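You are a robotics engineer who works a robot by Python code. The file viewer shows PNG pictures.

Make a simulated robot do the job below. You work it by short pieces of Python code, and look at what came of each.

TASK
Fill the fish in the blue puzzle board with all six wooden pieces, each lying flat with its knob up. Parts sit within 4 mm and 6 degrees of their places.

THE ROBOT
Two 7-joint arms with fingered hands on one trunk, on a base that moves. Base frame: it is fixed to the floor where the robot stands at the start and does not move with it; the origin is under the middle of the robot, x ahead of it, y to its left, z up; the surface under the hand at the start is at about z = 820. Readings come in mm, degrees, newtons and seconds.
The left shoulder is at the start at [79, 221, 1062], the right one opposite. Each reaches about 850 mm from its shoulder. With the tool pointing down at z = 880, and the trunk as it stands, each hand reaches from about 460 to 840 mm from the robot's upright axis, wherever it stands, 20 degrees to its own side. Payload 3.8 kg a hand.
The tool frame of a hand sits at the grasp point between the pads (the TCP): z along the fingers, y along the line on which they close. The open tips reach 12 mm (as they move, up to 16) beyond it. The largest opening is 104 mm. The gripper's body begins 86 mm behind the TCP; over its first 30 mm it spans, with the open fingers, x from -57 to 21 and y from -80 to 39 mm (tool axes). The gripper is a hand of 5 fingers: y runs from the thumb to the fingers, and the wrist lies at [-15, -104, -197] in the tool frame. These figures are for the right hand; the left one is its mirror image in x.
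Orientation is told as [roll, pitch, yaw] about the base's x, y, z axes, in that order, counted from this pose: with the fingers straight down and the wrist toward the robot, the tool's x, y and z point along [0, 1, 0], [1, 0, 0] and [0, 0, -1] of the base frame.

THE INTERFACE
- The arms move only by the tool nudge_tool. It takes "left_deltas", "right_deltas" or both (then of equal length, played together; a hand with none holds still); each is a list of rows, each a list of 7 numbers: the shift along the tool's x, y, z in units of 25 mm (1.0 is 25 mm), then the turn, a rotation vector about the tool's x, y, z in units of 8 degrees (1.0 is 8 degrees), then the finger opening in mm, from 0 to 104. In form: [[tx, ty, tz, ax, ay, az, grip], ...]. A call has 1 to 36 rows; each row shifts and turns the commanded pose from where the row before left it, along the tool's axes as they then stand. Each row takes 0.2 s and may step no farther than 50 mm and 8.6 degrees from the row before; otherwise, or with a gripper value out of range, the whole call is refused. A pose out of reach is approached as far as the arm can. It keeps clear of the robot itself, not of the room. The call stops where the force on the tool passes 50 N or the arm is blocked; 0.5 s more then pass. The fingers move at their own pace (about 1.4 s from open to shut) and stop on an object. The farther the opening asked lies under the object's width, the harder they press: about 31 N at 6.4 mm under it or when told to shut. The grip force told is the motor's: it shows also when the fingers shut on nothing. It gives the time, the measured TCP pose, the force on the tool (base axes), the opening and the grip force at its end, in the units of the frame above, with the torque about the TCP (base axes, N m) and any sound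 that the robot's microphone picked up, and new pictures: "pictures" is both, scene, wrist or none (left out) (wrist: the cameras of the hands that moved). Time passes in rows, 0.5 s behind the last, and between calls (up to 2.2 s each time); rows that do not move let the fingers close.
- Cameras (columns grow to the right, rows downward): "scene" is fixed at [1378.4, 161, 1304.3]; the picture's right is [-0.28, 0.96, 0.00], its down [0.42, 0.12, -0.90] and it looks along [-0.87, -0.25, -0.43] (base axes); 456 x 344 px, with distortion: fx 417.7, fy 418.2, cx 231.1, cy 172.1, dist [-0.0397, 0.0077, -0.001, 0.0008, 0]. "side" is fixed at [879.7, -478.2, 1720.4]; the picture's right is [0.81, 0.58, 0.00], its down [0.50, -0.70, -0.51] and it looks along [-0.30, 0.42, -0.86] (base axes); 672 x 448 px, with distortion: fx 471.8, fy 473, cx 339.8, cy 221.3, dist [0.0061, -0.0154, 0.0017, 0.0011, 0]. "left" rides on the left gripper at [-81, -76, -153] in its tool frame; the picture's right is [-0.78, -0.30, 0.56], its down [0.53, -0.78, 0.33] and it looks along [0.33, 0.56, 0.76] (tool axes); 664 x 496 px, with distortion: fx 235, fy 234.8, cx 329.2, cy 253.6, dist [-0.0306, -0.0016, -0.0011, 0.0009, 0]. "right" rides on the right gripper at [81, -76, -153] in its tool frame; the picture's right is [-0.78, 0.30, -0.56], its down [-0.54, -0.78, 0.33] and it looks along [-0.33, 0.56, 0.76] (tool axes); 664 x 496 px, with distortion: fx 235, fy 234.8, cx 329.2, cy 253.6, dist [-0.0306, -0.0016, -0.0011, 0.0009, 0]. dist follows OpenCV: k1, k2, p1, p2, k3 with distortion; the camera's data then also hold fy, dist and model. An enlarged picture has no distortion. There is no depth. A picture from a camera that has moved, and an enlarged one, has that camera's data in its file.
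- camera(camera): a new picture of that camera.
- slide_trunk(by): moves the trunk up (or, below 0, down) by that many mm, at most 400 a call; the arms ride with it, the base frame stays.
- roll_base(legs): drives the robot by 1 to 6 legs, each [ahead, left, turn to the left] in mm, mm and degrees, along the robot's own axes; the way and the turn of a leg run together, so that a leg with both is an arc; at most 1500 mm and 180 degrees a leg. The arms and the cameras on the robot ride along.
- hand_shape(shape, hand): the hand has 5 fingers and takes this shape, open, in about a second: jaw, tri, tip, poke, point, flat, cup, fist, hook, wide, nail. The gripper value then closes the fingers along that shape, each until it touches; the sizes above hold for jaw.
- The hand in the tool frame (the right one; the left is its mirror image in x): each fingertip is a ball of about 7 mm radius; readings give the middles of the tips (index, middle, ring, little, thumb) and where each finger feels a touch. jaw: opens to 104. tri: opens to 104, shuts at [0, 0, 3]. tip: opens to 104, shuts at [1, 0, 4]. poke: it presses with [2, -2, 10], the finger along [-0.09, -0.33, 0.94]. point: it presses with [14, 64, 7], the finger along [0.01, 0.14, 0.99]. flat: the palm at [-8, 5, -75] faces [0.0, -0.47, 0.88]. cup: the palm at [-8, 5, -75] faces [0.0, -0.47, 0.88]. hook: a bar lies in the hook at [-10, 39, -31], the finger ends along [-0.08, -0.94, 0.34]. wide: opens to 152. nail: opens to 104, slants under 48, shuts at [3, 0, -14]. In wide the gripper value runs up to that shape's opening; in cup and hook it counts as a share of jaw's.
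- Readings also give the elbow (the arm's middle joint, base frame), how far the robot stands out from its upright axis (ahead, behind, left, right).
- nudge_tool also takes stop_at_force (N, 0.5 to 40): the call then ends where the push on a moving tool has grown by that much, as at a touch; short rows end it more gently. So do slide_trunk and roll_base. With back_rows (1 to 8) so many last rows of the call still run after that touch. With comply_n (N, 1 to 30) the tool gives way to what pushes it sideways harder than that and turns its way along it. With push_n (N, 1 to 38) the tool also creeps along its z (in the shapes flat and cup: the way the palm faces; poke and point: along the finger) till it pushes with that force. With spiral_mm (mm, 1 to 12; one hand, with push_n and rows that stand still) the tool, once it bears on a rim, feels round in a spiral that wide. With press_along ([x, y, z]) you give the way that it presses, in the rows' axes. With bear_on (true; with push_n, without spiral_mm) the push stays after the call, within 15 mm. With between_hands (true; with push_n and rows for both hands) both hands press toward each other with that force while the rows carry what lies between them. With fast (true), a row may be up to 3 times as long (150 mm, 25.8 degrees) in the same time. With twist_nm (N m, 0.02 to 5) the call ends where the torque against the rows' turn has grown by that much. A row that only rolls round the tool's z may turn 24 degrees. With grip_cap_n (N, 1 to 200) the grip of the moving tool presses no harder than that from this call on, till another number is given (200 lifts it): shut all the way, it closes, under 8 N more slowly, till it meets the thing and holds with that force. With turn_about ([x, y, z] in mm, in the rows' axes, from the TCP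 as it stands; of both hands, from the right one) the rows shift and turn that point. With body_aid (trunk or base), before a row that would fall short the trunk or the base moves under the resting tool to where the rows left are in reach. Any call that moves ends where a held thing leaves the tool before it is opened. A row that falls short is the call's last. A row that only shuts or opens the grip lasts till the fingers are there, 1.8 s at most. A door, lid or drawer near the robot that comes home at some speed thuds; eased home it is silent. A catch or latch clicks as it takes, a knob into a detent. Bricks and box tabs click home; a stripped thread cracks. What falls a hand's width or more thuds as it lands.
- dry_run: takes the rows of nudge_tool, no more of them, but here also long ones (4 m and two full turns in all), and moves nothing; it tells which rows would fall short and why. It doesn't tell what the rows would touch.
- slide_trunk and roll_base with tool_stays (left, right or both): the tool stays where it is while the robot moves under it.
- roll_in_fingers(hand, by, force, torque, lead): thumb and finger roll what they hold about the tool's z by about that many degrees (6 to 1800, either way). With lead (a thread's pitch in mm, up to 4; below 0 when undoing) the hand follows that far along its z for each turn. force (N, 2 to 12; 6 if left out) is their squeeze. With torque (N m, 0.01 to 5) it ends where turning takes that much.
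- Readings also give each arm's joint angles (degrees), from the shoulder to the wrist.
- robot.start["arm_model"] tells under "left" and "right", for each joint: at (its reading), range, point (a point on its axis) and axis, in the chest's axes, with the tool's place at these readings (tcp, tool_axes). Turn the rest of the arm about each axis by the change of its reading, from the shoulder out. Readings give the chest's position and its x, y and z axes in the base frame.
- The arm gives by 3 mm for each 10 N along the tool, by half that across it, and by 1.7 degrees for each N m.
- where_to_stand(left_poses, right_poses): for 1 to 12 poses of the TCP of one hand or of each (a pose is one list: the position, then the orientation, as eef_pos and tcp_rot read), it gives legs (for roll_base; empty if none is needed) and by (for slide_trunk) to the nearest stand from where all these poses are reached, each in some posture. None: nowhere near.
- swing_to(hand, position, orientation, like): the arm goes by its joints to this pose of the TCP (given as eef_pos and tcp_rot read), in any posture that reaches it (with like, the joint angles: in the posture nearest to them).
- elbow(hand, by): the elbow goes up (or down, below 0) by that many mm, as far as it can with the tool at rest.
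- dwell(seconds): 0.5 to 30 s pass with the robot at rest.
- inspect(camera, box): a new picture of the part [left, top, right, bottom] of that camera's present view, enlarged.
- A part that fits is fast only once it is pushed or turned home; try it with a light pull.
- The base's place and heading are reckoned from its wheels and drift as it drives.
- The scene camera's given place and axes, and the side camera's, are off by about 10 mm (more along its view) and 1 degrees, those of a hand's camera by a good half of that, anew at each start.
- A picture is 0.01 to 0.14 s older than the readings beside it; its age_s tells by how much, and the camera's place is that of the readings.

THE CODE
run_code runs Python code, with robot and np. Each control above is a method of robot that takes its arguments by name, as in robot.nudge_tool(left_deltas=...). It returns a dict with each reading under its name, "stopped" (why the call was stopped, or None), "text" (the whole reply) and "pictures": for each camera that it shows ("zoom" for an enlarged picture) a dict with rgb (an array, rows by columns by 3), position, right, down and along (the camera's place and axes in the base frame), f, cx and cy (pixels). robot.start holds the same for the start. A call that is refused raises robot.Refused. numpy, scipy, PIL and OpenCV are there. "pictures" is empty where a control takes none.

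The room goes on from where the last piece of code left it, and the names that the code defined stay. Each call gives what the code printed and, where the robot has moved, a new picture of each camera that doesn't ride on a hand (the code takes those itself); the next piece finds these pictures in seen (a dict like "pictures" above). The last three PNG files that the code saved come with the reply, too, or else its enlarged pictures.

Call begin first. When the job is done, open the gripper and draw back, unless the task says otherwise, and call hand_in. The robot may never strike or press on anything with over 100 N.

Request:
begin()

```text
The code runs in /workdir/runs/start0.
time: 0.0
left_eef_pos: [536.0, 224.8, 1085.6]
left_tcp_rot: [0.0, 0.0, 0.0]
left_ft_force: [0.4, 0.2, 1.1]
left_ft_torque: [0.01, 0.02, 0.03]
left_grip_width: 103.8
left_grip_force: 0.0
left_shape: jaw
left_fingertips: [[-6.3, 58.1, 2.8], [11.5, 59.6, 4.3], [27.8, 60.1, 0.1], [43.3, 56.8, -19.2], [0.0, -58.4, 2.0]]
left_joint angles: [88.0, 42.8, -30.2, 108.2, 58.1, -114.7, 38.3]
left_elbow: [299.4, 407.7, 1023.2]
right_eef_pos: [478.7, -258.8, 1051.7]
right_tcp_rot: [0.0, 0.0, 0.1]
right_ft_force: [0.8, 0.6, 0.7]
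right_ft_torque: [0.01, 0.01, -0.02]
right_grip_width: 103.7
right_grip_force: 0.1
right_shape: jaw
right_fingertips: [[5.9, 58.1, 2.5], [-11.2, 59.8, 3.8], [-27.9, 59.2, -0.4], [-43.0, 56.9, -18.1], [-0.6, -58.6, 2.0]]
right_joint angles: [81.8, 63.3, -29.7, 122.7, -107.5, 105.2, -136.1]
right_elbow: [223.5, -477.3, 1030.2]
trunk travel left (down, up): [-150.0, 306.0]
robot x, y, heading: [-1.1, -1.4, -0.1]
stands out: [612.0, 323.0, 488.0, 554.0]
chest position: [41.1, 0.1, 1078.0]
chest axes: [[0.97, 0.0, -0.243], [0.0, 1.0, 0.0], [0.243, 0.0, 0.97]]
at 0 s; pictures: scene, side
```

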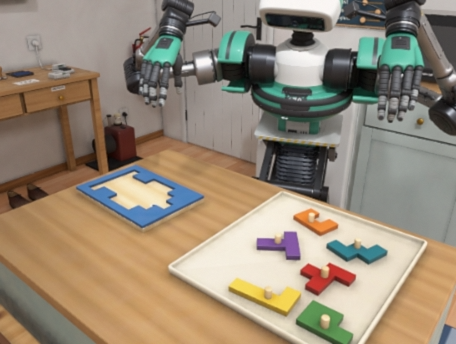

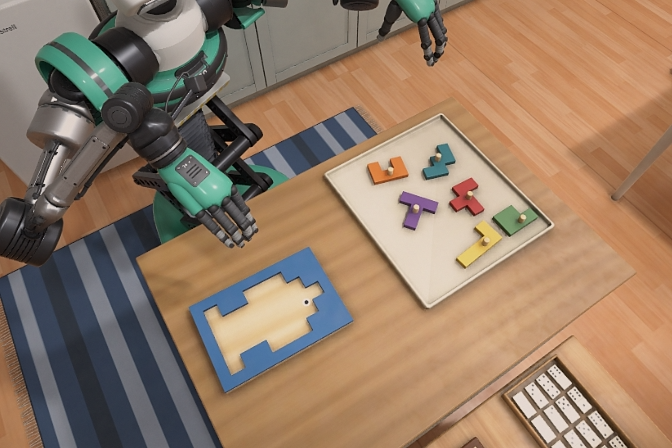

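```python
from PIL import Image
import cv2, json
print({k:(v if k not in('pictures','arm_model','text') else '...') for k,v in robot.start.items()})
print(robot.start['arm_model'])
def save(p,name,s=1):
    im=Image.fromarray(p['rgb'])
    if s!=1: im=im.resize((int(im.width*s),int(im.height*s)),Image.LANCZOS)
    im.save(name)
a=robot.inspect(camera='side',box=[175,235,375,400]); zb=a['pictures']['zoom']
print({k:v for k,v in zb.items() if k!='rgb'}, zb['rgb'].shape)
a=robot.inspect(camera='side',box=[350,125,560,285]); zp=a['pictures']['zoom']
print({k:v for k,v in zp.items() if k!='rgb'}, zp['rgb'].shape)
save(zb,'zb.png'); save(zp,'zp.png')
print(a['text'])
```

```text
{'stopped': None, 'text': '...', 'time': 0.0, 'left_eef_pos': [536.0, 224.8, 1085.6], 'left_tcp_rot': [0.0, 0.0, 0.0], 'left_ft_force': [0.4, 0.2, 1.1], 'left_ft_torque': [0.01, 0.02, 0.03], 'left_grip_width': 103.8, 'left_grip_force': 0.0, 'left_shape': 'jaw', 'left_fingertips': [[-6.3, 58.1, 2.8], [11.5, 59.6, 4.3], [27.8, 60.1, 0.1], [43.3, 56.8, -19.2], [0.0, -58.4, 2.0]], 'left_joint angles': [88.0, 42.8, -30.2, 108.2, 58.1, -114.7, 38.3], 'left_elbow': [299.4, 407.7, 1023.2], 'right_eef_pos': [478.7, -258.8, 1051.7], 'right_tcp_rot': [0.0, 0.0, 0.1], 'right_ft_force': [0.8, 0.6, 0.7], 'right_ft_torque': [0.01, 0.01, -0.02], 'right_grip_width': 103.7, 'right_grip_force': 0.1, 'right_shape': 'jaw', 'right_fingertips': [[5.9, 58.1, 2.5], [-11.2, 59.8, 3.8], [-27.9, 59.2, -0.4], [-43.0, 56.9, -18.1], [-0.6, -58.6, 2.0]], 'right_joint angles': [81.8, 63.3, -29.7, 122.7, -107.5, 105.2, -136.1], 'right_elbow': [223.5, -477.3, 1030.2], 'trunk travel left (down, up)': [-150.0, 306.0], 'robot x, y, heading': [-1.1, -1.4, -0.1], 'stands out': [612.0, 323.0, 488.0, 554.0], 'chest position': [41.1, 0.1, 1078.0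], 'chest axes': [[0.97, 0.0, -0.243], [0.0, 1.0, 0.0], [0.243, 0.0, 0.97]], 'pictures': '...', 'arm_model': '...'}
{'left': {'at': [88.05, 42.8, -30.18, 108.2, 58.15, -114.74, 38.28], 'range': [[-66.0, 170.0], [-23.0, 147.0], [-147.0, 147.0], [2.0, 144.0], [-164.0, 164.0], [-115.0, 115.0], [-172.0, 172.0]], 'point': [[41.1, 152.1, -5.6], [41.1, 221.1, -5.6], [105.3, 280.6, -7.8], [266.2, 408.6, 12.4], [303.1, 365.2, 105.3], [330.5, 239.8, 287.7], [373.3, 239.8, 253.1]], 'axis': [[0.0, -1.0, 0.0], [0.0337, 0.0, 0.9994], [-0.7333, -0.6794, 0.0248], [0.57, -0.6343, -0.5223], [-0.1229, 0.5626, -0.8175], [-0.3893, -0.7851, -0.4818], [-0.7777, -0.0002, 0.6287]], 'slides': [False, False, False, False, False, False, False], 'tcp': [479.7, 224.8, 121.7], 'tool_axes': [[-0.0003, 1.0, 0.0], [0.9701, 0.0003, 0.2427], [0.2427, 0.0001, -0.9701]]}, 'right': {'at': [81.75, 63.31, -29.71, 122.7, -107.53, 105.17, -136.06], 'range': [[-66.0, 170.0], [-23.0, 147.0], [-147.0, 147.0], [2.0, 144.0], [-164.0, 164.0], [-115.0, 115.0], [-172.0, 172.0]], 'point': [[41.1, -152.1, -5.6], [41.1, -221.1, -5.6], [80.0, -299.4, -11.3], [187.5, -475.4, -0.8], [232.1, -423.8, 84.2], [284.1, -274.4, 241.4], [326.9, -274.4, 206.8]], 'axis': [[0.0, -1.0, 0.0], [-0.1432, 0.0, -0.9897], [0.4445, -0.8935, -0.0643], [-0.6971, -0.3901, 0.6016], [0.2333, 0.67, 0.7048], [-0.4365, 0.7198, -0.5398], [0.7776, 0.0, -0.6288]], 'slides': [False, False, False, False, False, False, False], 'tcp': [433.3, -259.4, 75.4], 'tool_axes': [[-0.0003, 1.0, -0.0003], [0.9701, 0.0003, 0.2426], [0.2426, -0.0002, -0.9701]]}}
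{'position': array([ 879.7, -478.2, 1720.4]), 'right': array([0.814 , 0.5808, 0.    ]), 'down': array([ 0.4995, -0.7   , -0.5104]), 'along': array([-0.2964,  0.4155, -0.86  ]), 'f': 1286.8, 'cx': 512.8, 'cy': -37.1, 'age_s': 0.05} (448, 672, 3)
{'position': array([ 879.7, -478.2, 1720.4]), 'right': array([0.814 , 0.5808, 0.    ]), 'down': array([ 0.4995, -0.7   , -0.5104]), 'along': array([-0.2964,  0.4155, -0.86  ]), 'f': 1323.7, 'cx': 13.2, 'cy': 269.7, 'age_s': 0.05} (448, 672, 3)
2.81 times; it has an f, cx and cy of its own
at 0 s; pictures: zb.png, zp.png
```

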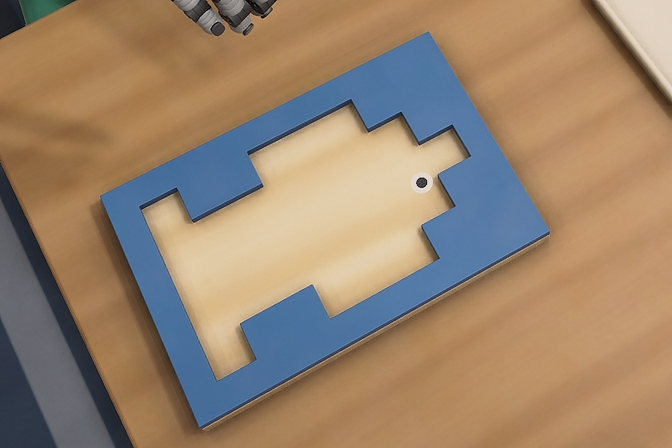

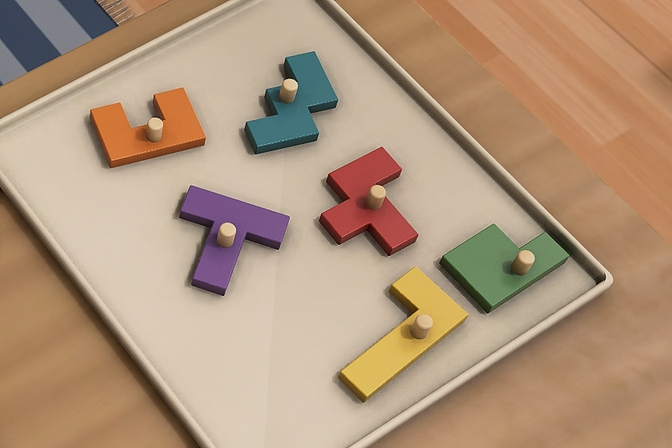

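```python
def proj(p,X):
    X=np.asarray(X,float); d=X-p['position']
    x=d@p['right']; y=d@p['down']; z=d@p['along']
    x=x/z; y=y/z
    dist=p.get('dist',None)
    if dist is not None:
        k1,k2,p1,p2,k3=dist; r2=x*x+y*y; rad=1+k1*r2+k2*r2**2+k3*r2**3
        x,y=x*rad+2*p1*x*y+p2*(r2+2*x*x), y*rad+p1*(r2+2*y*y)+2*p2*x*y
    return np.stack([p['f']*x+p['cx'],p.get('fy',p['f'])*y+p['cy']],-1)
def ray(p,uv):
    uv=np.asarray(uv,float)
    x=(uv[...,0]-p['cx'])/p['f']; y=(uv[...,1]-p['cy'])/p.get('fy',p['f'])
    dist=p.get('dist',None)
    if dist is not None:
        k1,k2,p1,p2,k3=dist; x0,y0=x,y
        for _ in range(20):
            r2=x*x+y*y; rad=1+k1*r2+k2*r2**2+k3*r2**3
            x,y=(x0-(2*p1*x*y+p2*(r2+2*x*x)))/rad,(y0-(p1*(r2+2*y*y)+2*p2*x*y))/rad
    return x[...,None]*p['right']+y[...,None]*p['down']+p['along']
def onz(p,uv,z):
    d=ray(p,uv); t=(z-p['position'][2])/d[...,2]
    return p['position']+t[...,None]*d
def rect(p,xr,yr,z,s=3,grid=20,name=None):
    # top view: up = +x, left = +y
    xs=np.arange(xr[1],xr[0],-1/s); ys=np.arange(yr[1],yr[0],-1/s)
    Xg,Yg=np.meshgrid(xs,ys,indexing='ij')
    uv=proj(p,np.stack([Xg,Yg,np.full_like(Xg,z)],-1)).astype(np.float32)
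    im=cv2.remap(p['rgb'],uv[...,0],uv[...,1],cv2.INTER_CUBIC)
    im=np.ascontiguousarray(im)
    if grid:
        for x in np.arange(np.ceil(xr[0]/grid)*grid,xr[1],grid):
            r=int(round((xr[1]-x)*s)); cv2.line(im,(0,r),(8,r),(0,0,0),1); cv2.putText(im,str(int(x)),(10,r+4),0,0.35,(0,0,0),1)
        for y in np.arange(np.ceil(yr[0]/grid)*grid,yr[1],grid):
            c=int(round((yr[1]-y)*s)); cv2.line(im,(c,0),(c,8),(0,0,0),1); cv2.putText(im,str(int(y)),(c-12,20),0,0.35,(0,0,0),1)
    if name: Image.fromarray(im).save(name)
    return im
print({k:(v if k!='rgb' else v.shape) for k,v in robot.start['pictures']['side'].items()})
print(onz(zb,[[101,195],[429,32],[550,232],[200,428]],835))
print(onz(zp,[[155,125],[289,85],[227,230],[377,192],[524,257],[423,322]],850))
rect(zb,(470,780),(-420,-60),835,s=2.5,name='a.png');
rect(zp,(560,960),(40,400),833,s=2.3,name='b.png');
```

```text
{'position': array([ 879.7, -478.2, 1720.4]), 'right': array([0.814 , 0.5808, 0.    ]), 'down': array([ 0.4995, -0.7   , -0.5104]), 'along': array([-0.2964,  0.4155, -0.86  ]), 'f': 471.8, 'cx': 339.8, 'cy': 221.3, 'fy': 473.0, 'dist': array([ 0.0061, -0.0154,  0.0017,  0.0011,  0.    ]), 'model': 'radial', 'age_s': 0.05, 'rgb': (448, 672, 3)}
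[[ 445.58372947 -382.06376203  835.        ]
 [ 557.84270045 -138.88222953  835.        ]
 [ 725.45829846 -216.35066971  835.        ]
 [ 613.75143689 -460.1359657   835.        ]]
[[594.18244367 121.65735752 850.        ]
 [662.87248115 221.60714322 850.        ]
 [694.3186117   68.24272987 850.        ]
 [772.73618952 167.97684145 850.        ]
 [892.85163804 179.70217151 850.        ]
 [855.3127347   83.15213487 850.        ]]
at 0 s; pictures: a.png, b.png
```

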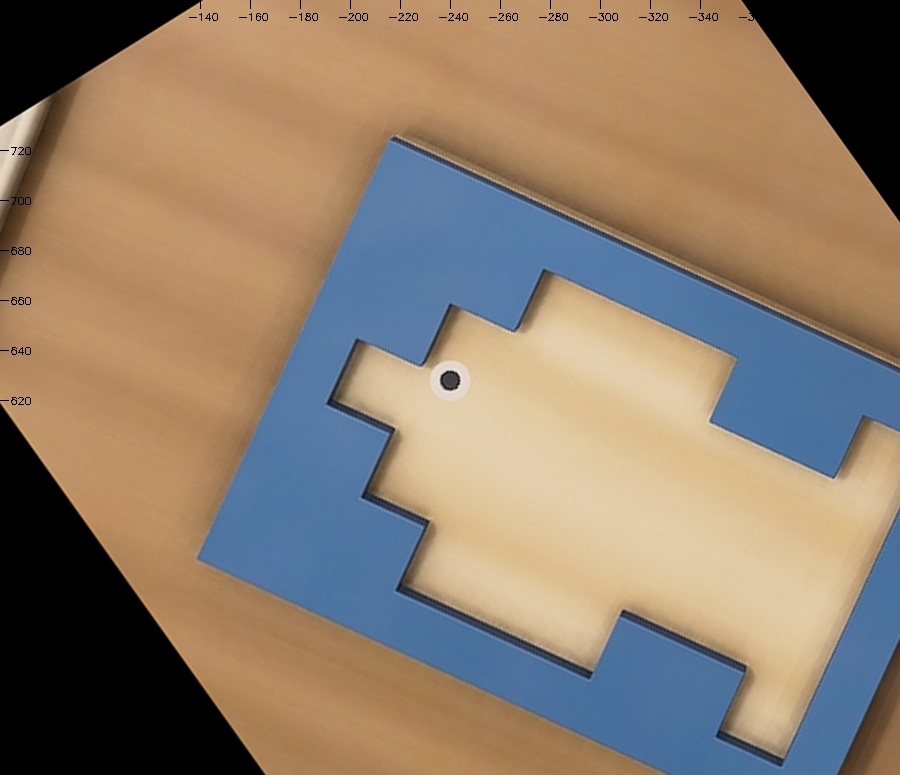

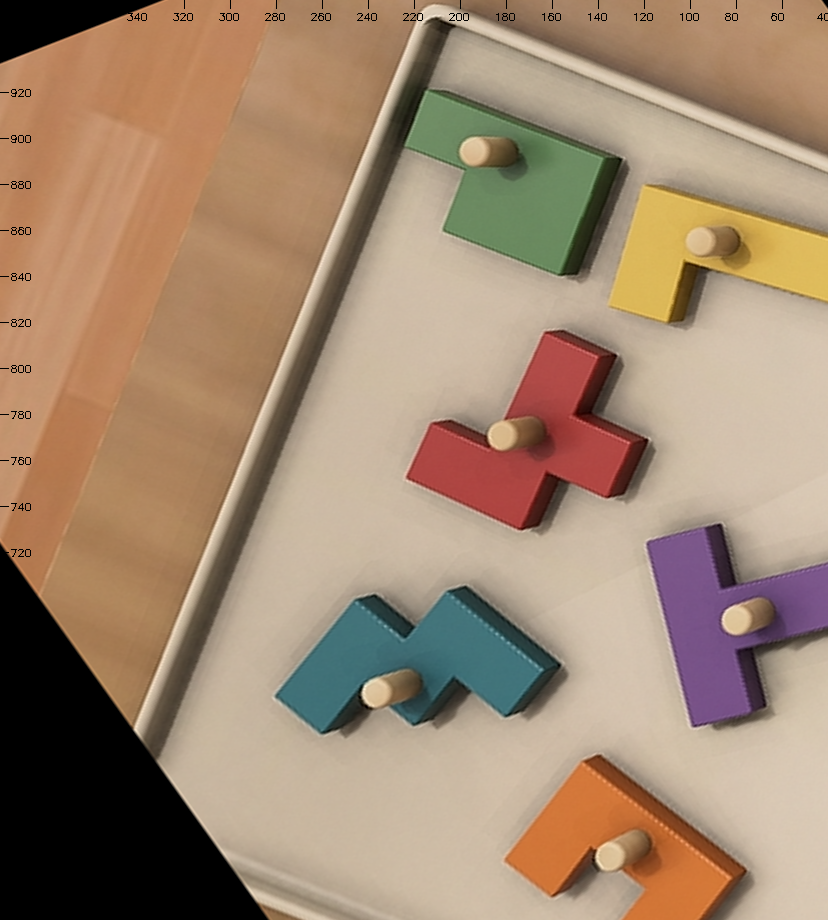

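```python
side=robot.start['pictures']['side']
rect(side,(250,1150),(-700,500),820,s=0.8,grid=100,name='a.png');
# cells (row,col) as in top view (row down, col right)
shapes={'P':([(0,0),(0,1),(0,2),(1,1),(1,2)],(0,1)),
'L':([(0,0),(0,1),(0,2),(0,3),(1,0)],(0,1)),
'F':([(0,1),(1,1),(1,2),(2,0),(2,1)],(1,1)),
'T':([(0,0),(1,0),(2,0),(1,1),(1,2)],(1,1)),
'U':([(0,0),(0,1),(0,2),(1,0),(1,2)],(0,1)),
'W':([(0,0),(1,0),(1,1),(2,1),(2,2)],(1,1))}
fish={(2,0)}|{(r,c) for c in(1,5,6) for r in(1,2,3)}|{(r,c) for c in(2,3,4,7) for r in range(5)}
def rot(cs,k):
    for _ in range(k): cs=[(-c,r) for r,c in cs]  # CCW seen from above
    return cs
pl={}
for n,(cs,kn) in shapes.items():
    rel=[(r-kn[0],c-kn[1]) for r,c in cs]; pl[n]=[]
    for k in range(4):
        rr=rot(rel,k)
        for (r0,c0) in fish:
            s=frozenset((r+r0,c+c0) for r,c in rr)
            if s<=fish: pl[n].append((k,(r0,c0),s))
sols=[]
def rec(free,left,cur):
    if not left: sols.append(dict(cur)); return
    cell=min(free,key=lambda a:(a[1],a[0]))
    for n in left:
        for p in pl[n]:
            if cell in p[2] and p[2]<=free:
                rec(free-p[2],left-{n},cur+[(n,p)])
rec(frozenset(fish),set(shapes),[])
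for s in sols:
    g=[['.']*8 for _ in range(5)]
    for n,(k,kn,cs) in s.items():
        for r,c in cs: g[r][c]=n.lower()
        g[kn[0]][kn[1]]=n
    print('\n'.join(' '.join(r) for r in g)); print({n:(v[0],v[1]) for n,v in s.items()})
rect(zp,(540,940),(-20,320),833,s=2.3,name='b.png');
rect(zb,(430,740),(-480,-120),835,s=2.5,name='c.png');
```

```text
. . u u l . . t
. f f U l t T t
f F u u L w w t
. f p p l l W w
. . p P p . . w
{'F': (2, (2, 1)), 'U': (3, (1, 3)), 'P': (2, (4, 3)), 'L': (1, (2, 4)), 'T': (2, (1, 6)), 'W': (2, (3, 6))}
at 0 s; pictures: a.png, b.png, c.png
```

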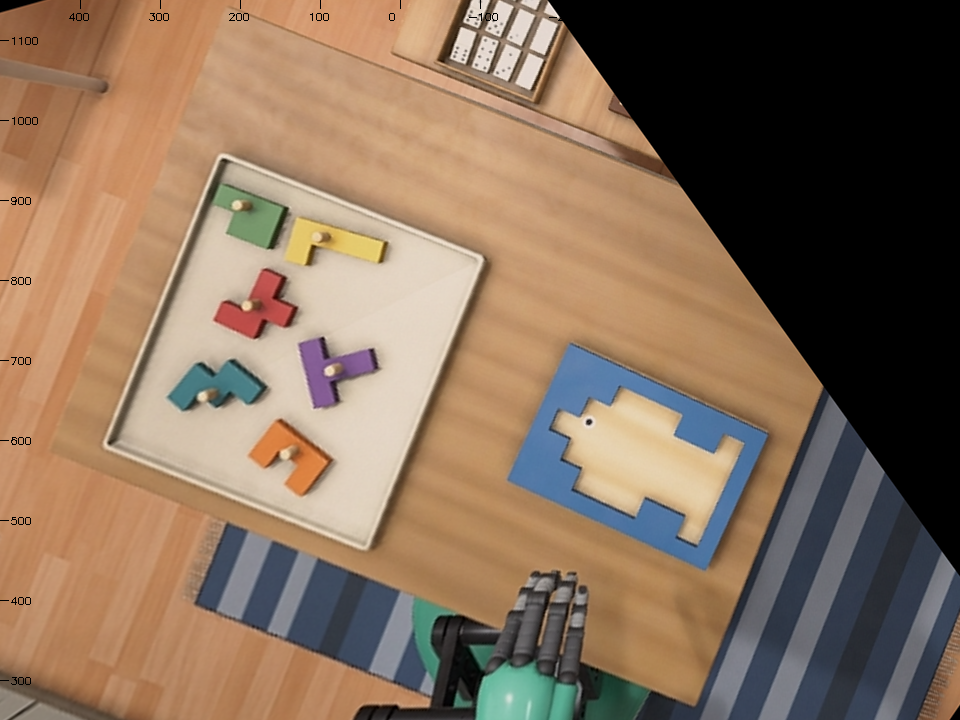

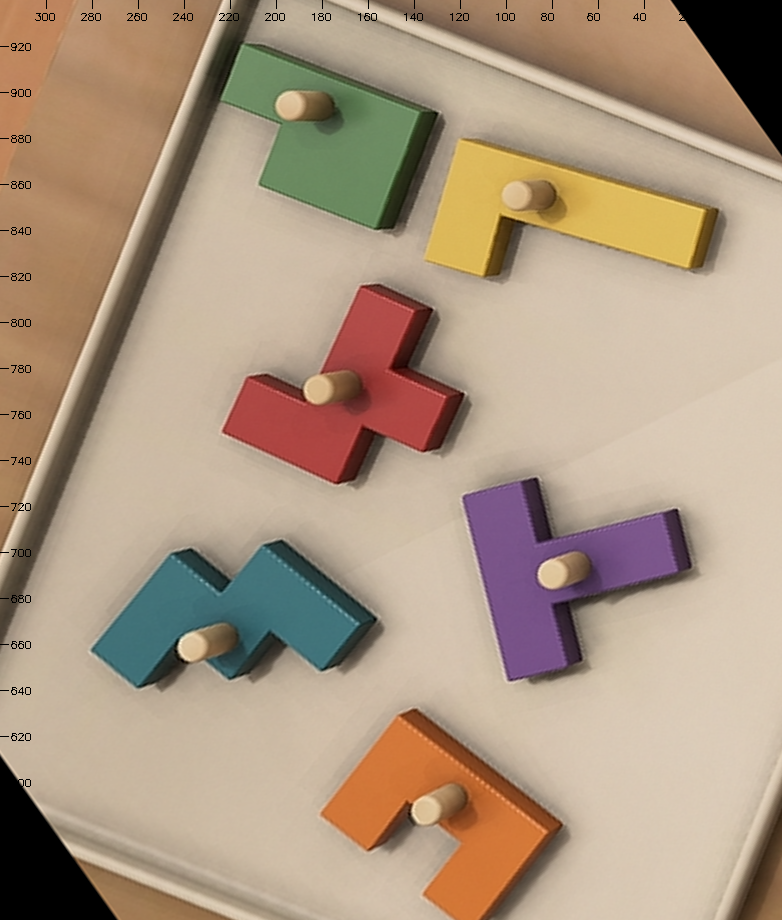

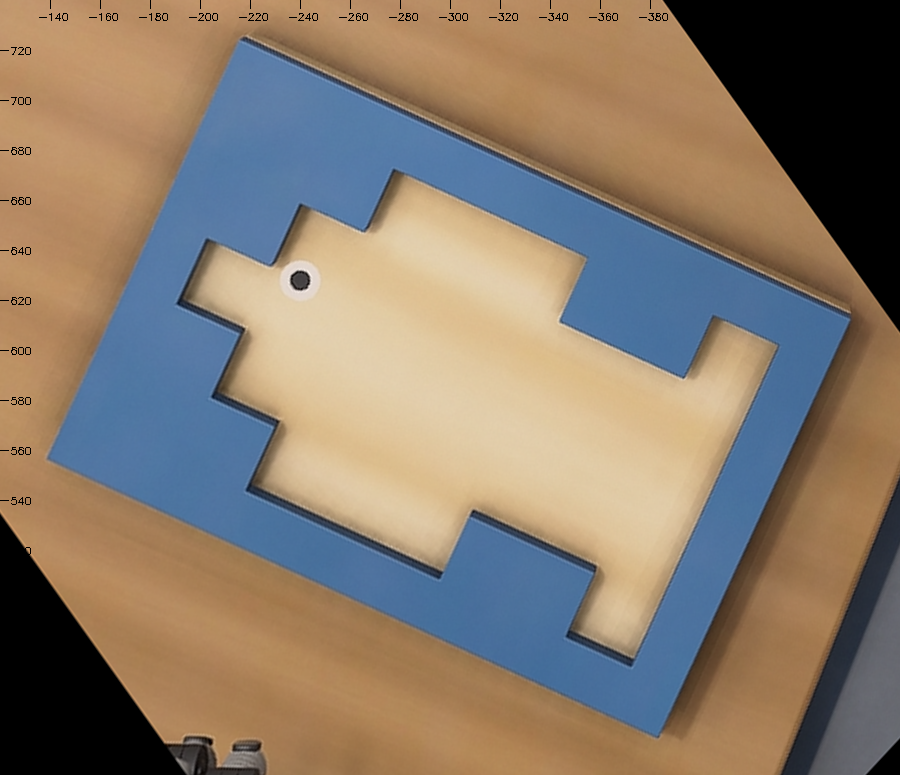

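```python
import time
from scipy.spatial.transform import Rotation as Rot
from scipy.optimize import least_squares
AM=robot.start['arm_model']
R0=np.array([[0,1,0],[1,0,0],[0,0,-1.]]).T
def rpy2R(rpy): return Rot.from_euler('xyz',rpy,degrees=True).as_matrix()@R0
def R2rpy(R): return Rot.from_matrix(R@R0.T).as_euler('xyz',degrees=True)
def axR(a,t):
    K=np.array([[0,-a[2],a[1]],[a[2],0,-a[0]],[-a[1],a[0],0]]); return np.eye(3)+np.sin(t)*K+(1-np.cos(t))*K@K
class Arm:
    def __init__(s,h):
        m=AM[h]; s.q0=np.array(m['at']); s.rng=np.array(m['range']); s.P=np.array(m['point']); s.A=np.array(m['axis']); s.A/=np.linalg.norm(s.A,axis=1)[:,None]
        s.t=np.array(m['tcp']); s.R=np.array(m['tool_axes']).T
    def fk(s,q,full=False):
        R=np.eye(3); t=np.zeros(3); Ps=[];As=[]
        for i in range(7):
            Ps.append(R@s.P[i]+t); As.append(R@s.A[i])
            Ri=axR(s.A[i],np.radians(q[i]-s.q0[i])); ti=s.P[i]-Ri@s.P[i]
            t=R@ti+t; R=R@Ri
        if full: return R@s.t+t,R@s.R,np.array(Ps),np.array(As)
        return R@s.t+t,R@s.R
    def ik(s,p,Rt,q,margin=3,it=60):
        q=np.array(q,float); lo=s.rng[:,0]+margin; hi=s.rng[:,1]-margin
        q=np.clip(q,lo,hi)
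        for _ in range(it):
            t,R,Ps,As=s.fk(q,True)
            e=np.r_[p-t,200*Rot.from_matrix(Rt@R.T).as_rotvec()]
            if np.linalg.norm(e)<0.3: return q,True
            J=np.vstack([np.cross(As,t-Ps).T,200*As.T])
            w=np.ones(7)
            for k in range(3):
                Jw=J*w
                dq=w*(Jw.T@np.linalg.solve(Jw@Jw.T+100*np.eye(6),e))
                bad=((q<=lo+1e-6)&(dq<0))|((q>=hi-1e-6)&(dq>0))
                if not bad.any(): break
                w[bad]=0
            dq=np.degrees(dq); m=np.abs(dq).max()
            if m>20: dq*=20/m
            q=np.clip(q+dq,lo,hi)
        return q,False
arms={h:Arm(h) for h in('left','right')}
cp=np.array(robot.start['chest position']); cR=np.array(robot.start['chest axes']).T
for h in arms:
    t,R,Ps,As=arms[h].fk(arms[h].q0,True); print(cR@t+cp, R2rpy(cR@R)); print(np.round((Ps-t)@R)); print(np.round(As@R,2)[4:])
def yawrange(h,p,q0=None,cp=cp,cR=cR,y0=0):
    a=arms[h]; pc=cR.T@(np.array(p)-cp)
    q,ok=a.ik(pc,cR.T@rpy2R([0,0,y0]),a.q0 if q0 is None else q0,it=200)
    if not ok: return None
    out=[]
    for sg in(-1,1):
        qq=q.copy(); y=y0
        while abs(y)<270:
            q2,ok=a.ik(pc,cR.T@rpy2R([0,0,y+sg*10]),qq)
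            if not ok: break
            qq=q2; y+=sg*10
        out.append(y)
    return out
t0=time.time()
for h in arms:
    print(h)
    for x in(450,550,650,750):
        print(x,[ (y,yawrange(h,[x,y,850])) for y in (400,250,100,-50,-200,-350)])
print(time.time()-t0)
```

```text
[ 535.9821  224.9    1079.4819] [0.004956   0.01806501 0.01693179]
[[ -73. -456.   17.]
 [  -4. -456.   17.]
 [  56. -395.   35.]
 [ 184. -234.   54.]
 [ 140. -175.  -27.]
 [  15. -104. -197.]
 [  15.  -71. -153.]]
[[ 0.56 -0.32  0.76]
 [-0.78 -0.49  0.37]
 [ 0.   -0.6  -0.8 ]]
[ 479.7232 -259.3    1045.8461] [-0.01197444  0.02362635  0.01901724]
[[ 107. -400.  -17.]
 [  38. -400.  -17.]
 [ -40. -364.   -2.]
 [-216. -257.   14.]
 [-164. -193.  -57.]
 [ -15. -104. -197.]
 [ -15.  -71. -153.]]
[[ 0.67  0.4  -0.63]
 [ 0.72 -0.55  0.42]
 [-0.    0.6   0.8 ]]
left
450 [(400, [-190, 130]), (250, [-220, 100]), (100, [-240, 110]), (-50, [-240, 100]), (-200, [-150, 20]), (-350, None)]
550 [(400, [-150, 160]), (250, [-190, 140]), (100, [-200, 130]), (-50, [-150, 90]), (-200, [-110, 10]), (-350, None)]
650 [(400, [-70, 120]), (250, [-100, 120]), (100, [-110, 100]), (-50, [-90, 50]), (-200, None), (-350, None)]
750 [(400, [-20, 60]), (250, [-40, 60]), (100, [-50, 50]), (-50, [-30, 0]), (-200, None), (-350, None)]
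right
450 [(400, None), (250, [0, 70]), (100, [-100, 70]), (-50, [-270, 60]), (-200, [-270, 40]), (-350, [-270, 10])]
550 [(400, None), (250, None), (100, [-70, 60]), (-50, [-270, 50]), (-200, [-270, 30]), (-350, [-270, 10])]
650 [(400, None), (250, None), (100, [-30, 40]), (-50, [-90, 40]), (-200, [-120, 20]), (-350, [-120, 10])]
750 [(400, None), (250, None), (100, None), (-50, [-30, 20]), (-200, [-60, 10]), (-350, [-70, 0])]
4.563414096832275
at 0 s; pictures: none, as the robot has not moved
```

```python
def hold(h,g,n=1,**k):
    return robot.nudge_tool(**{h+'_deltas':[[0,0,0,0,0,0,g]]*n},**k)
for sh in('tri','tip'):
    r=robot.hand_shape(shape=sh,hand='left'); print(sh,r['left_grip_width'],r['left_fingertips'])
    for g in(40,26,12):
        r=hold('left',g,2); print(g,r['left_grip_width'],r['left_fingertips'])
    p=robot.camera(camera='left')['pictures']['left']; save(p,sh+'.png',1.4)
print(r['text'])
a=robot.inspect(camera='scene',box=[340,0,456,140]); save(a['pictures']['zoom'],'c.png',1.5)
```

```text
tri 102.0 [[-9.0, 58.4, 2.6], [8.4, 59.1, 4.8], [26.1, -6.4, -51.4], [37.2, -8.2, -54.6], [0.0, -58.4, 2.0]]
40 40.2 [[-9.4, 26.6, 3.9], [7.7, 27.6, 4.4], [25.3, -7.8, -55.6], [37.0, -7.6, -61.3], [-0.6, -26.6, 3.1]]
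26 24.9 [[-8.2, 20.0, 4.4], [9.4, 20.3, 2.9], [25.1, -7.9, -55.6], [36.2, -8.3, -61.7], [0.3, -19.6, 2.8]]
12 12.1 [[-8.3, 13.2, 3.9], [9.1, 13.0, 3.8], [25.0, -7.8, -55.2], [36.2, -8.3, -61.7], [0.6, -13.7, 2.8]]
tip 93.6 [[-0.9, 58.2, 2.5], [9.0, -3.9, -43.9], [25.0, -7.8, -55.2], [36.2, -8.3, -61.7], [0.0, -58.3, 2.0]]
40 37.5 [[0.6, 26.3, 4.7], [9.5, -3.8, -47.3], [25.0, -7.8, -55.2], [37.2, -8.0, -61.1], [0.5, -27.6, 3.4]]
26 24.3 [[-0.1, 20.8, 4.2], [9.5, -3.8, -47.3], [25.0, -7.8, -55.2], [36.2, -8.7, -61.8], [0.8, -21.1, 3.2]]
12 10.4 [[-0.1, 13.6, 4.0], [9.5, -3.8, -47.3], [24.4, -7.0, -54.7], [36.1, -8.1, -62.0], [0.2, -13.5, 2.2]]
time: 11.0
left_eef_pos: [535.1, 224.2, 1082.8]
left_tcp_rot: [0.0, 0.1, 0.0]
left_ft_force: [0.2, 0.3, -0.1]
left_mean force: [-0.19, -0.06, -0.01]
left_ft_torque: [-0.05, -0.01, -0.01]
left_grip_width: 10.4
left_grip_force: 0.0
left_shape: tip
left_fingertips: [[-0.1, 13.6, 4.0], [9.5, -3.8, -47.3], [24.4, -7.0, -54.7], [36.1, -8.1, -62.0], [0.2, -13.5, 2.2]]
left_joint angles: [87.8, 42.9, -30.1, 108.4, 58.2, -114.7, 38.3]
left_elbow: [300.4, 408.9, 1024.2]
right_eef_pos: [478.7, -258.9, 1055.5]
right_tcp_rot: [0.0, 0.1, 0.1]
right_ft_force: [-0.1, 0.7, -0.7]
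right_mean force: [-0.08, -0.06, -0.01]
right_ft_torque: [0.01, 0.06, -0.01]
right_grip_width: 103.7
right_grip_force: 0.2
right_shape: jaw
right_fingertips: [[5.9, 58.1, 2.5], [-11.2, 59.8, 3.8], [-27.9, 59.2, -0.4], [-43.0, 56.9, -18.1], [-0.6, -58.6, 2.0]]
right_joint angles: [82.6, 62.9, -29.7, 122.2, -107.3, 105.9, -136.2]
right_elbow: [227.2, -474.7, 1033.0]
left joints allow a turn about the tool's z of: [120.0, -120.0]
trunk travel left (down, up): [-150.0, 306.0]
robot x, y, heading: [-1.1, -1.4, -0.1]
stands out: [578.0, 323.0, 489.0, 553.0]
chest position: [41.1, 0.1, 1078.0]
chest axes: [[0.97, 0.0, -0.243], [0.0, 1.0, 0.0], [0.243, 0.0, 0.97]]
at 11 s; pictures: scene, side, tri.png, tip.png, c.png
```

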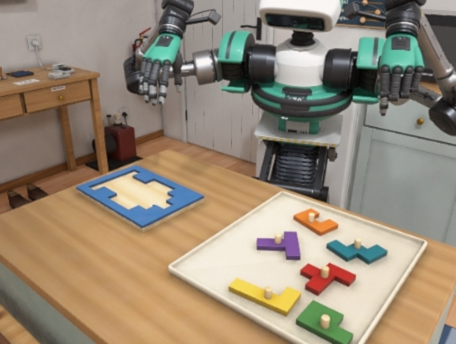

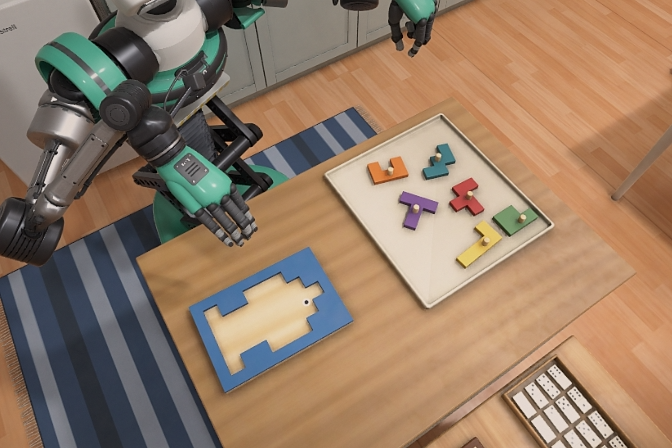

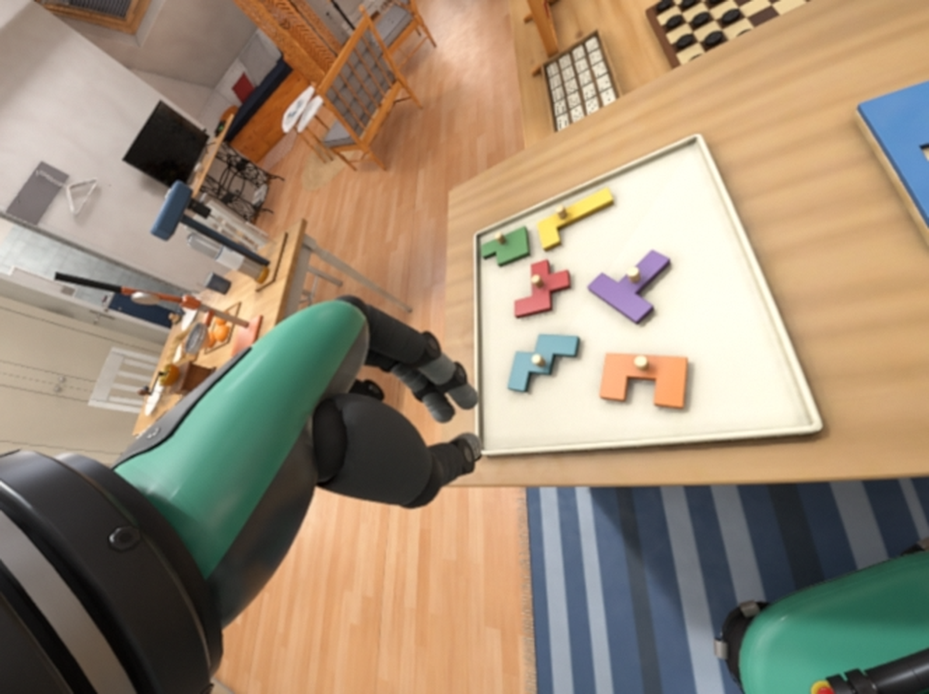

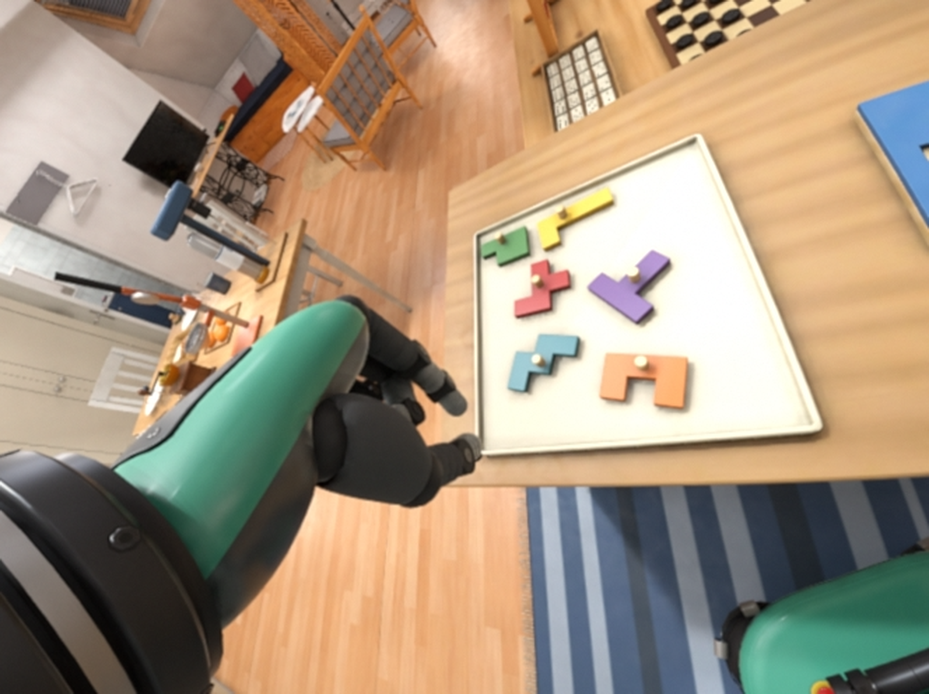

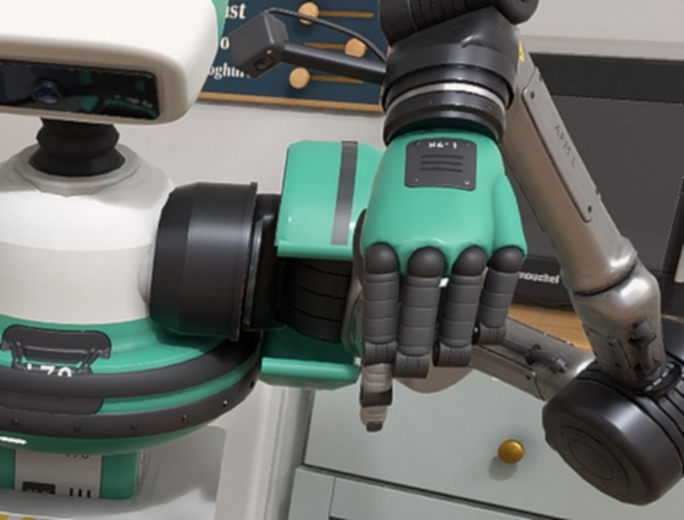

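```python
a=robot.inspect(camera='side',box=[90,40,360,260]); save(a['pictures']['zoom'],'a.png',1.3)
a=robot.inspect(camera='scene',box=[220,60,400,240]); save(a['pictures']['zoom'],'b.png',1.6)
w=robot.where_to_stand(left_poses=[[893,176,850,0,0,-60],[855,82,850,0,0,-40],[594,120,850,0,0,40],[560,-290,850,0,0,60]]); print(w['text'])
w=robot.where_to_stand(left_poses=[[893,176,850,0,0,-60],[855,82,850,0,0,-40]]); print(w['text'])
```

```text
legs: [[150.0, 150.0, 0.0], [0.0, 0.0, -90.0]]
by: 200.0
legs: [[150.0, 75.0, 0.0], [0.0, 0.0, -30.0]]
by: -100.0
at 11 s; pictures: scene, side, a.png, b.png
```

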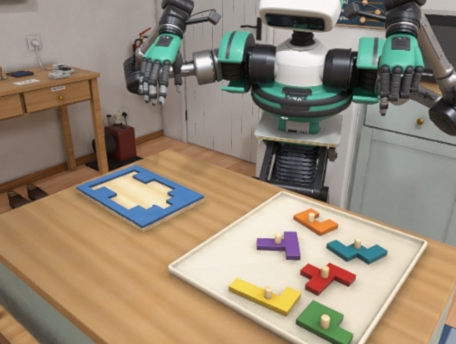

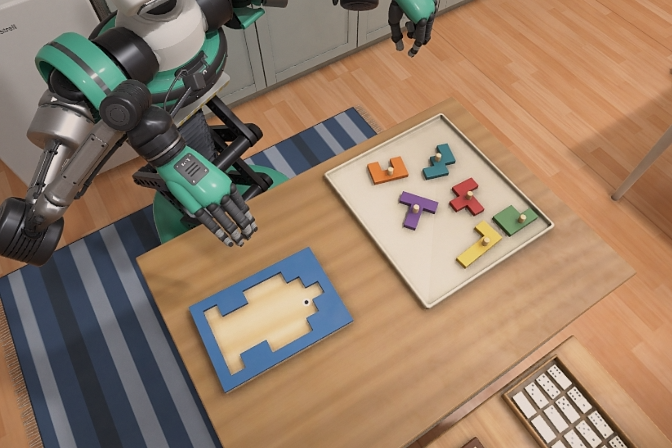

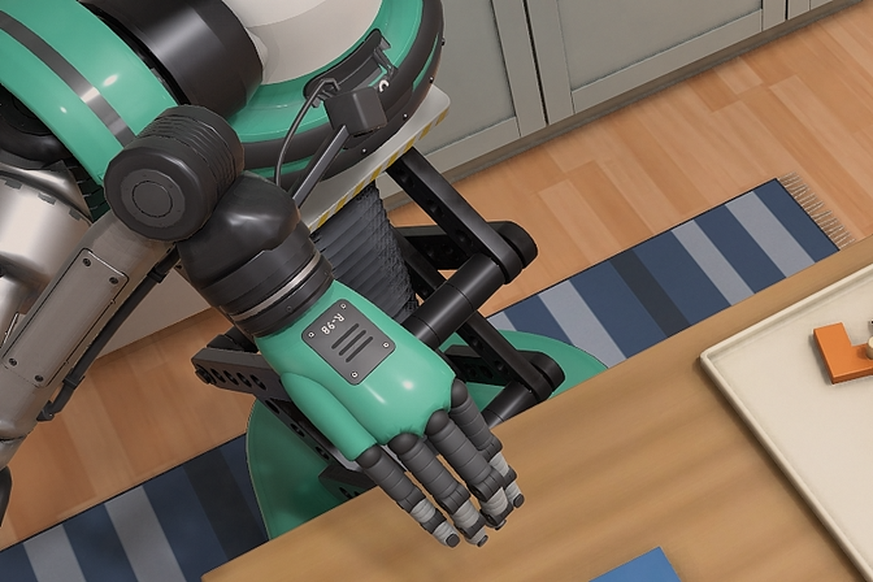

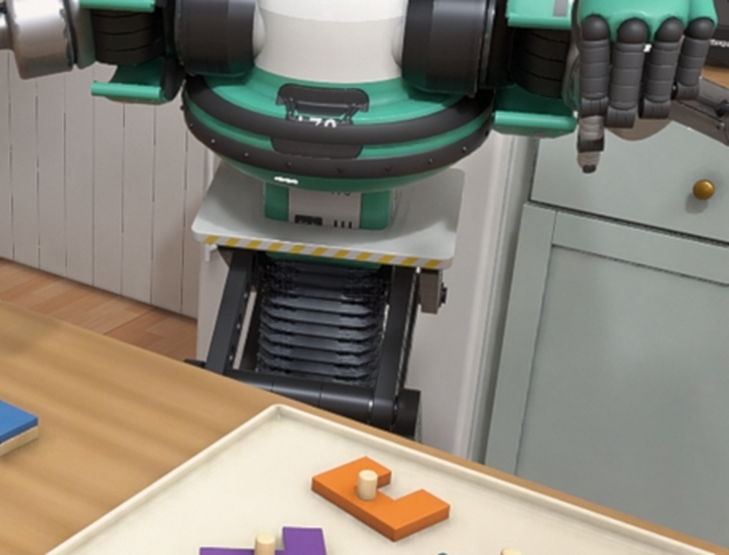

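```python
def Rz(d): return Rot.from_euler('z',d,degrees=True).as_matrix()
pick0={'P':(893,176,176),'L':(855,82,81),'F':(773,166,179),'T':(694,68,142),'U':(594,120,-77),'W':(663,220,-75)}
sol=sols[0]
bth=-24.7; bc=np.array([585.6,-299.3]); CELL=28
def cellxy(r,c,bc=bc,bth=bth): return bc+(Rz(bth)[:2,:2]@np.array([(2-r)*CELL,(3.5-c)*CELL]))
print({n:cellxy(*sol[n][1]).round() for n in sol})
TR=Rz(-21.3)[:2,:2]
def evalstand(u,v,hd,dz,h='left'):
    b=TR@np.array([u,v]); Rb=Rz(hd)[:2,:2]; out={}
    for n,(x,y,d) in pick0.items():
        p1=Rb.T@(np.array([x,y])-b); p2=Rb.T@(cellxy(*sol[n][1])-b)
        a=yawrange(h,[*p1,850],cp=cp+[0,0,dz+6]); c=yawrange(h,[*p2,850],cp=cp+[0,0,dz+6],y0=-30)
        if a is None or c is None: out[n]=None; continue
        best=None
        for dd in(d,d-360 if d>0 else d+360):
            lo=max(a[0],c[0]-dd); hi=min(a[1],c[1]-dd)
            if best is None or hi-lo>best[0]: best=(hi-lo,lo,hi,dd)
        out[n]=best
    return out
t0=time.time()
for (u,v,hd) in [(90,0,-21),(90,-50,-21),(90,50,-35),(90,0,-35),(90,50,-50),(90,100,-50)]:
    for dz in(0,-60):
        print(u,v,hd,dz,evalstand(u,v,hd,dz))
print(time.time()-t0)
```

```text
{'F': array([ 615., -236.]), 'U': array([ 617., -298.]), 'P': array([ 541., -263.]), 'L': array([ 580., -312.]), 'T': array([ 582., -375.]), 'W': array([ 531., -351.])}
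90 0 -21 0 {'P': (96, -6, 90, -184), 'L': (49, -60, -11, 81), 'F': (129, 31, 160, -181), 'T': (88, -190, -102, 142), 'U': (43, -43, 0, -77), 'W': (190, -65, 125, -75)}
90 0 -21 -60 {'P': (86, 4, 90, -184), 'L': (49, -60, -11, 81), 'F': (119, 31, 150, -181), 'T': (78, -180, -102, 142), 'U': (43, -43, 0, -77), 'W': (190, -65, 125, -75)}
90 -50 -21 0 {'P': (100, -10, 90, -184), 'L': (69, -50, 19, 81), 'F': (139, 11, 150, -181), 'T': (98, -180, -82, 142), 'U': (173, -53, 120, -77), 'W': (230, -75, 155, -75)}
90 -50 -21 -60 {'P': (90, -10, 80, -184), 'L': (59, -50, 9, 81), 'F': (129, 21, 150, -181), 'T': (78, -160, -82, 142), 'U': (183, -53, 130, -77), 'W': (205, -75, 130, -75)}
90 50 -35 0 {'P': (166, -36, 130, -184), 'L': (109, -80, 29, 81), 'F': (179, -19, 160, -181), 'T': (118, -190, -72, 142), 'U': None, 'W': (165, -65, 100, -75)}
90 50 -35 -60 {'P': (166, -26, 140, -184), 'L': (99, -80, 19, 81), 'F': (129, 11, 140, -181), 'T': (118, -190, -72, 142), 'U': None, 'W': (145, -65, 80, -75)}
90 0 -35 0 {'P': (160, -30, 130, -184), 'L': (109, -60, 49, 81), 'F': (199, -19, 180, -181), 'T': (138, -180, -42, 142), 'U': None, 'W': (205, -95, 110, -75)}
90 0 -35 -60 {'P': (160, -30, 130, -184), 'L': (109, -60, 49, 81), 'F': (159, -19, 140, -181), 'T': (108, -160, -52, 142), 'U': None, 'W': (175, -85, 90, -75)}
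90 50 -50 0 {'P': (206, -36, 170, -184), 'L': (129, -80, 49, 81), 'F': (139, -19, 120, -181), 'T': (118, -130, -12, 142), 'U': None, 'W': (150, -90, 60, -75)}
90 50 -50 -60 {'P': (196, -26, 170, -184), 'L': (129, -80, 49, 81), 'F': (119, -19, 100, -181), 'T': (88, -110, -22, 142), 'U': None, 'W': (130, -70, 60, -75)}
90 100 -50 0 {'P': (216, -36, 180, -184), 'L': (169, -110, 59, 81), 'F': (129, -19, 110, -181), 'T': (118, -160, -42, 142), 'U': None, 'W': (105, -85, 20, -75)}
90 100 -50 -60 {'P': (186, -26, 160, -184), 'L': (149, -100, 49, 81), 'F': (109, -9, 100, -181), 'T': (138, -180, -42, 142), 'U': None, 'W': (105, -75, 30, -75)}
17.810054540634155
at 11 s; pictures: none, as the robot has not moved
```

```python
S={'r':r}
G={'left':12,'right':104}
def upd(r):
    if 'left_eef_pos' in r: S['r']=r
    return r
def pose(h='left',r=None):
    r=r or S['r']; return np.array(r[h+'_eef_pos']),rpy2R(r[h+'_tcp_rot'])
def mkrows(p0,Ra,p1,Rb,g,step=25,astep=6,n=None):
    rv=Rot.from_matrix(Ra.T@Rb).as_rotvec()
    if n is None: n=max(1,int(np.ceil(max(np.linalg.norm(p1-p0)/step,np.degrees(np.linalg.norm(rv))/astep))))
    rows=[]; R=Ra.copy(); dR=Rot.from_rotvec(rv/n).as_matrix()
    for i in range(n):
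        rows.append([*(R.T@(p1-p0)/n/25),*(np.degrees(rv/n)/8),g]); R=R@dR
    return [[float(x) for x in r_] for r_ in rows]
def brief(r,h='left'):
    print('t',r['time'],h,r[h+'_eef_pos'],r[h+'_tcp_rot'],'F',r[h+'_ft_force'],'w',r[h+'_grip_width'],'gf',r[h+'_grip_force'],'q',r[h+'_joint angles'],'STOP:' if r['stopped'] else '',r['stopped'] or '')
    for l in r['text'].split('\n'):
        k=l.split(':')[0]
        if not (k.startswith('left_') or k.startswith('right_') or k in('time','trunk travel left (down, up)','robot x, y, heading','stands out','chest position','chest axes') or 'joints allow' in k): print('   >>',l)
def move(p,rpy,h='left',g=None,step=25,astep=6,dry=False,quiet=False,**k):
    p0,Ra=pose(h)
    if g is not None and not dry: G[h]=g
    rows=mkrows(p0,Ra,np.array(p,float),rpy2R(rpy),G[h],step,astep)
    if dry: return robot.dry_run(**{h+'_deltas':rows})
    for i in range(0,len(rows),36):
        r=upd(robot.nudge_tool(**{h+'_deltas':rows[i:i+36]},**k))
        if r['stopped']: break
    if not quiet: brief(r,h)
    return r
print(move([300,-480,1080],[0,0,-40],'right',dry=True)['text'])
print(move([280,-450,1080],[0,0,0],'right',dry=True)['text'])
print(move([250,-520,1080],[0,0,-20],'right',dry=True)['text'])
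```

```text
every row is in reach
right fingertips at the last pose, as now bent (base frame): [[348.0, -513.0, 1071.0], [338.0, -527.0, 1070.0], [327.0, -540.0, 1074.0], [316.0, -550.0, 1093.0], [255.0, -442.0, 1072.0]]
every row is in reach
right fingertips at the last pose, as now bent (base frame): [[338.0, -444.0, 1071.0], [339.0, -461.0, 1070.0], [339.0, -478.0, 1074.0], [337.0, -493.0, 1093.0], [221.0, -450.0, 1072.0]]
every row is in reach
right fingertips at the last pose, as now bent (base frame): [[307.0, -535.0, 1071.0], [302.0, -551.0, 1070.0], [296.0, -567.0, 1074.0], [289.0, -580.0, 1093.0], [195.0, -500.0, 1072.0]]
at 11 s; pictures: scene, side
```

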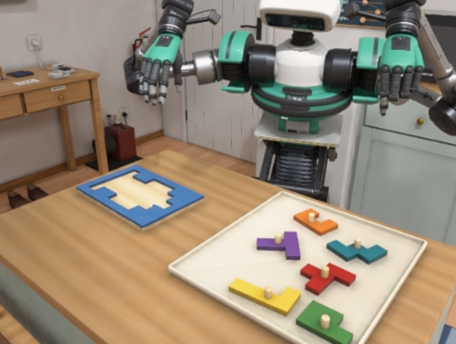

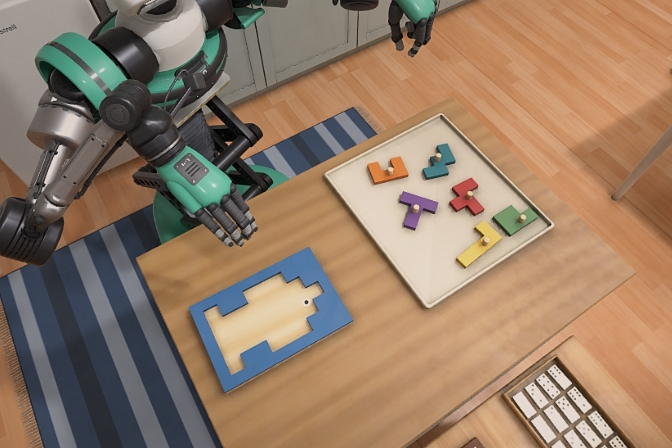

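```python
p=robot.camera(camera='right')['pictures']['right']; save(p,'a.png',1.3)
r=move([250,-520,1080],[0,0,-20],'right'); print(r['right_elbow'],r['stands out'])
p=robot.camera(camera='right')['pictures']['right']; save(p,'b.png',1.4)
```

```text
t 15.2 right [250.5, -521.2, 1072.6] [0.1, 0.0, -20.3] F [-0.9, 0.5, -0.6] w 103.8 gf 0.0 q [108.1, 134.5, -52.0, 122.6, -76.3, 89.2, -168.1]  
[-106.0, -448.2, 1067.8] [578.0, 323.0, 489.0, 590.0]
at 15 s; pictures: scene, side, a.png, b.png
```

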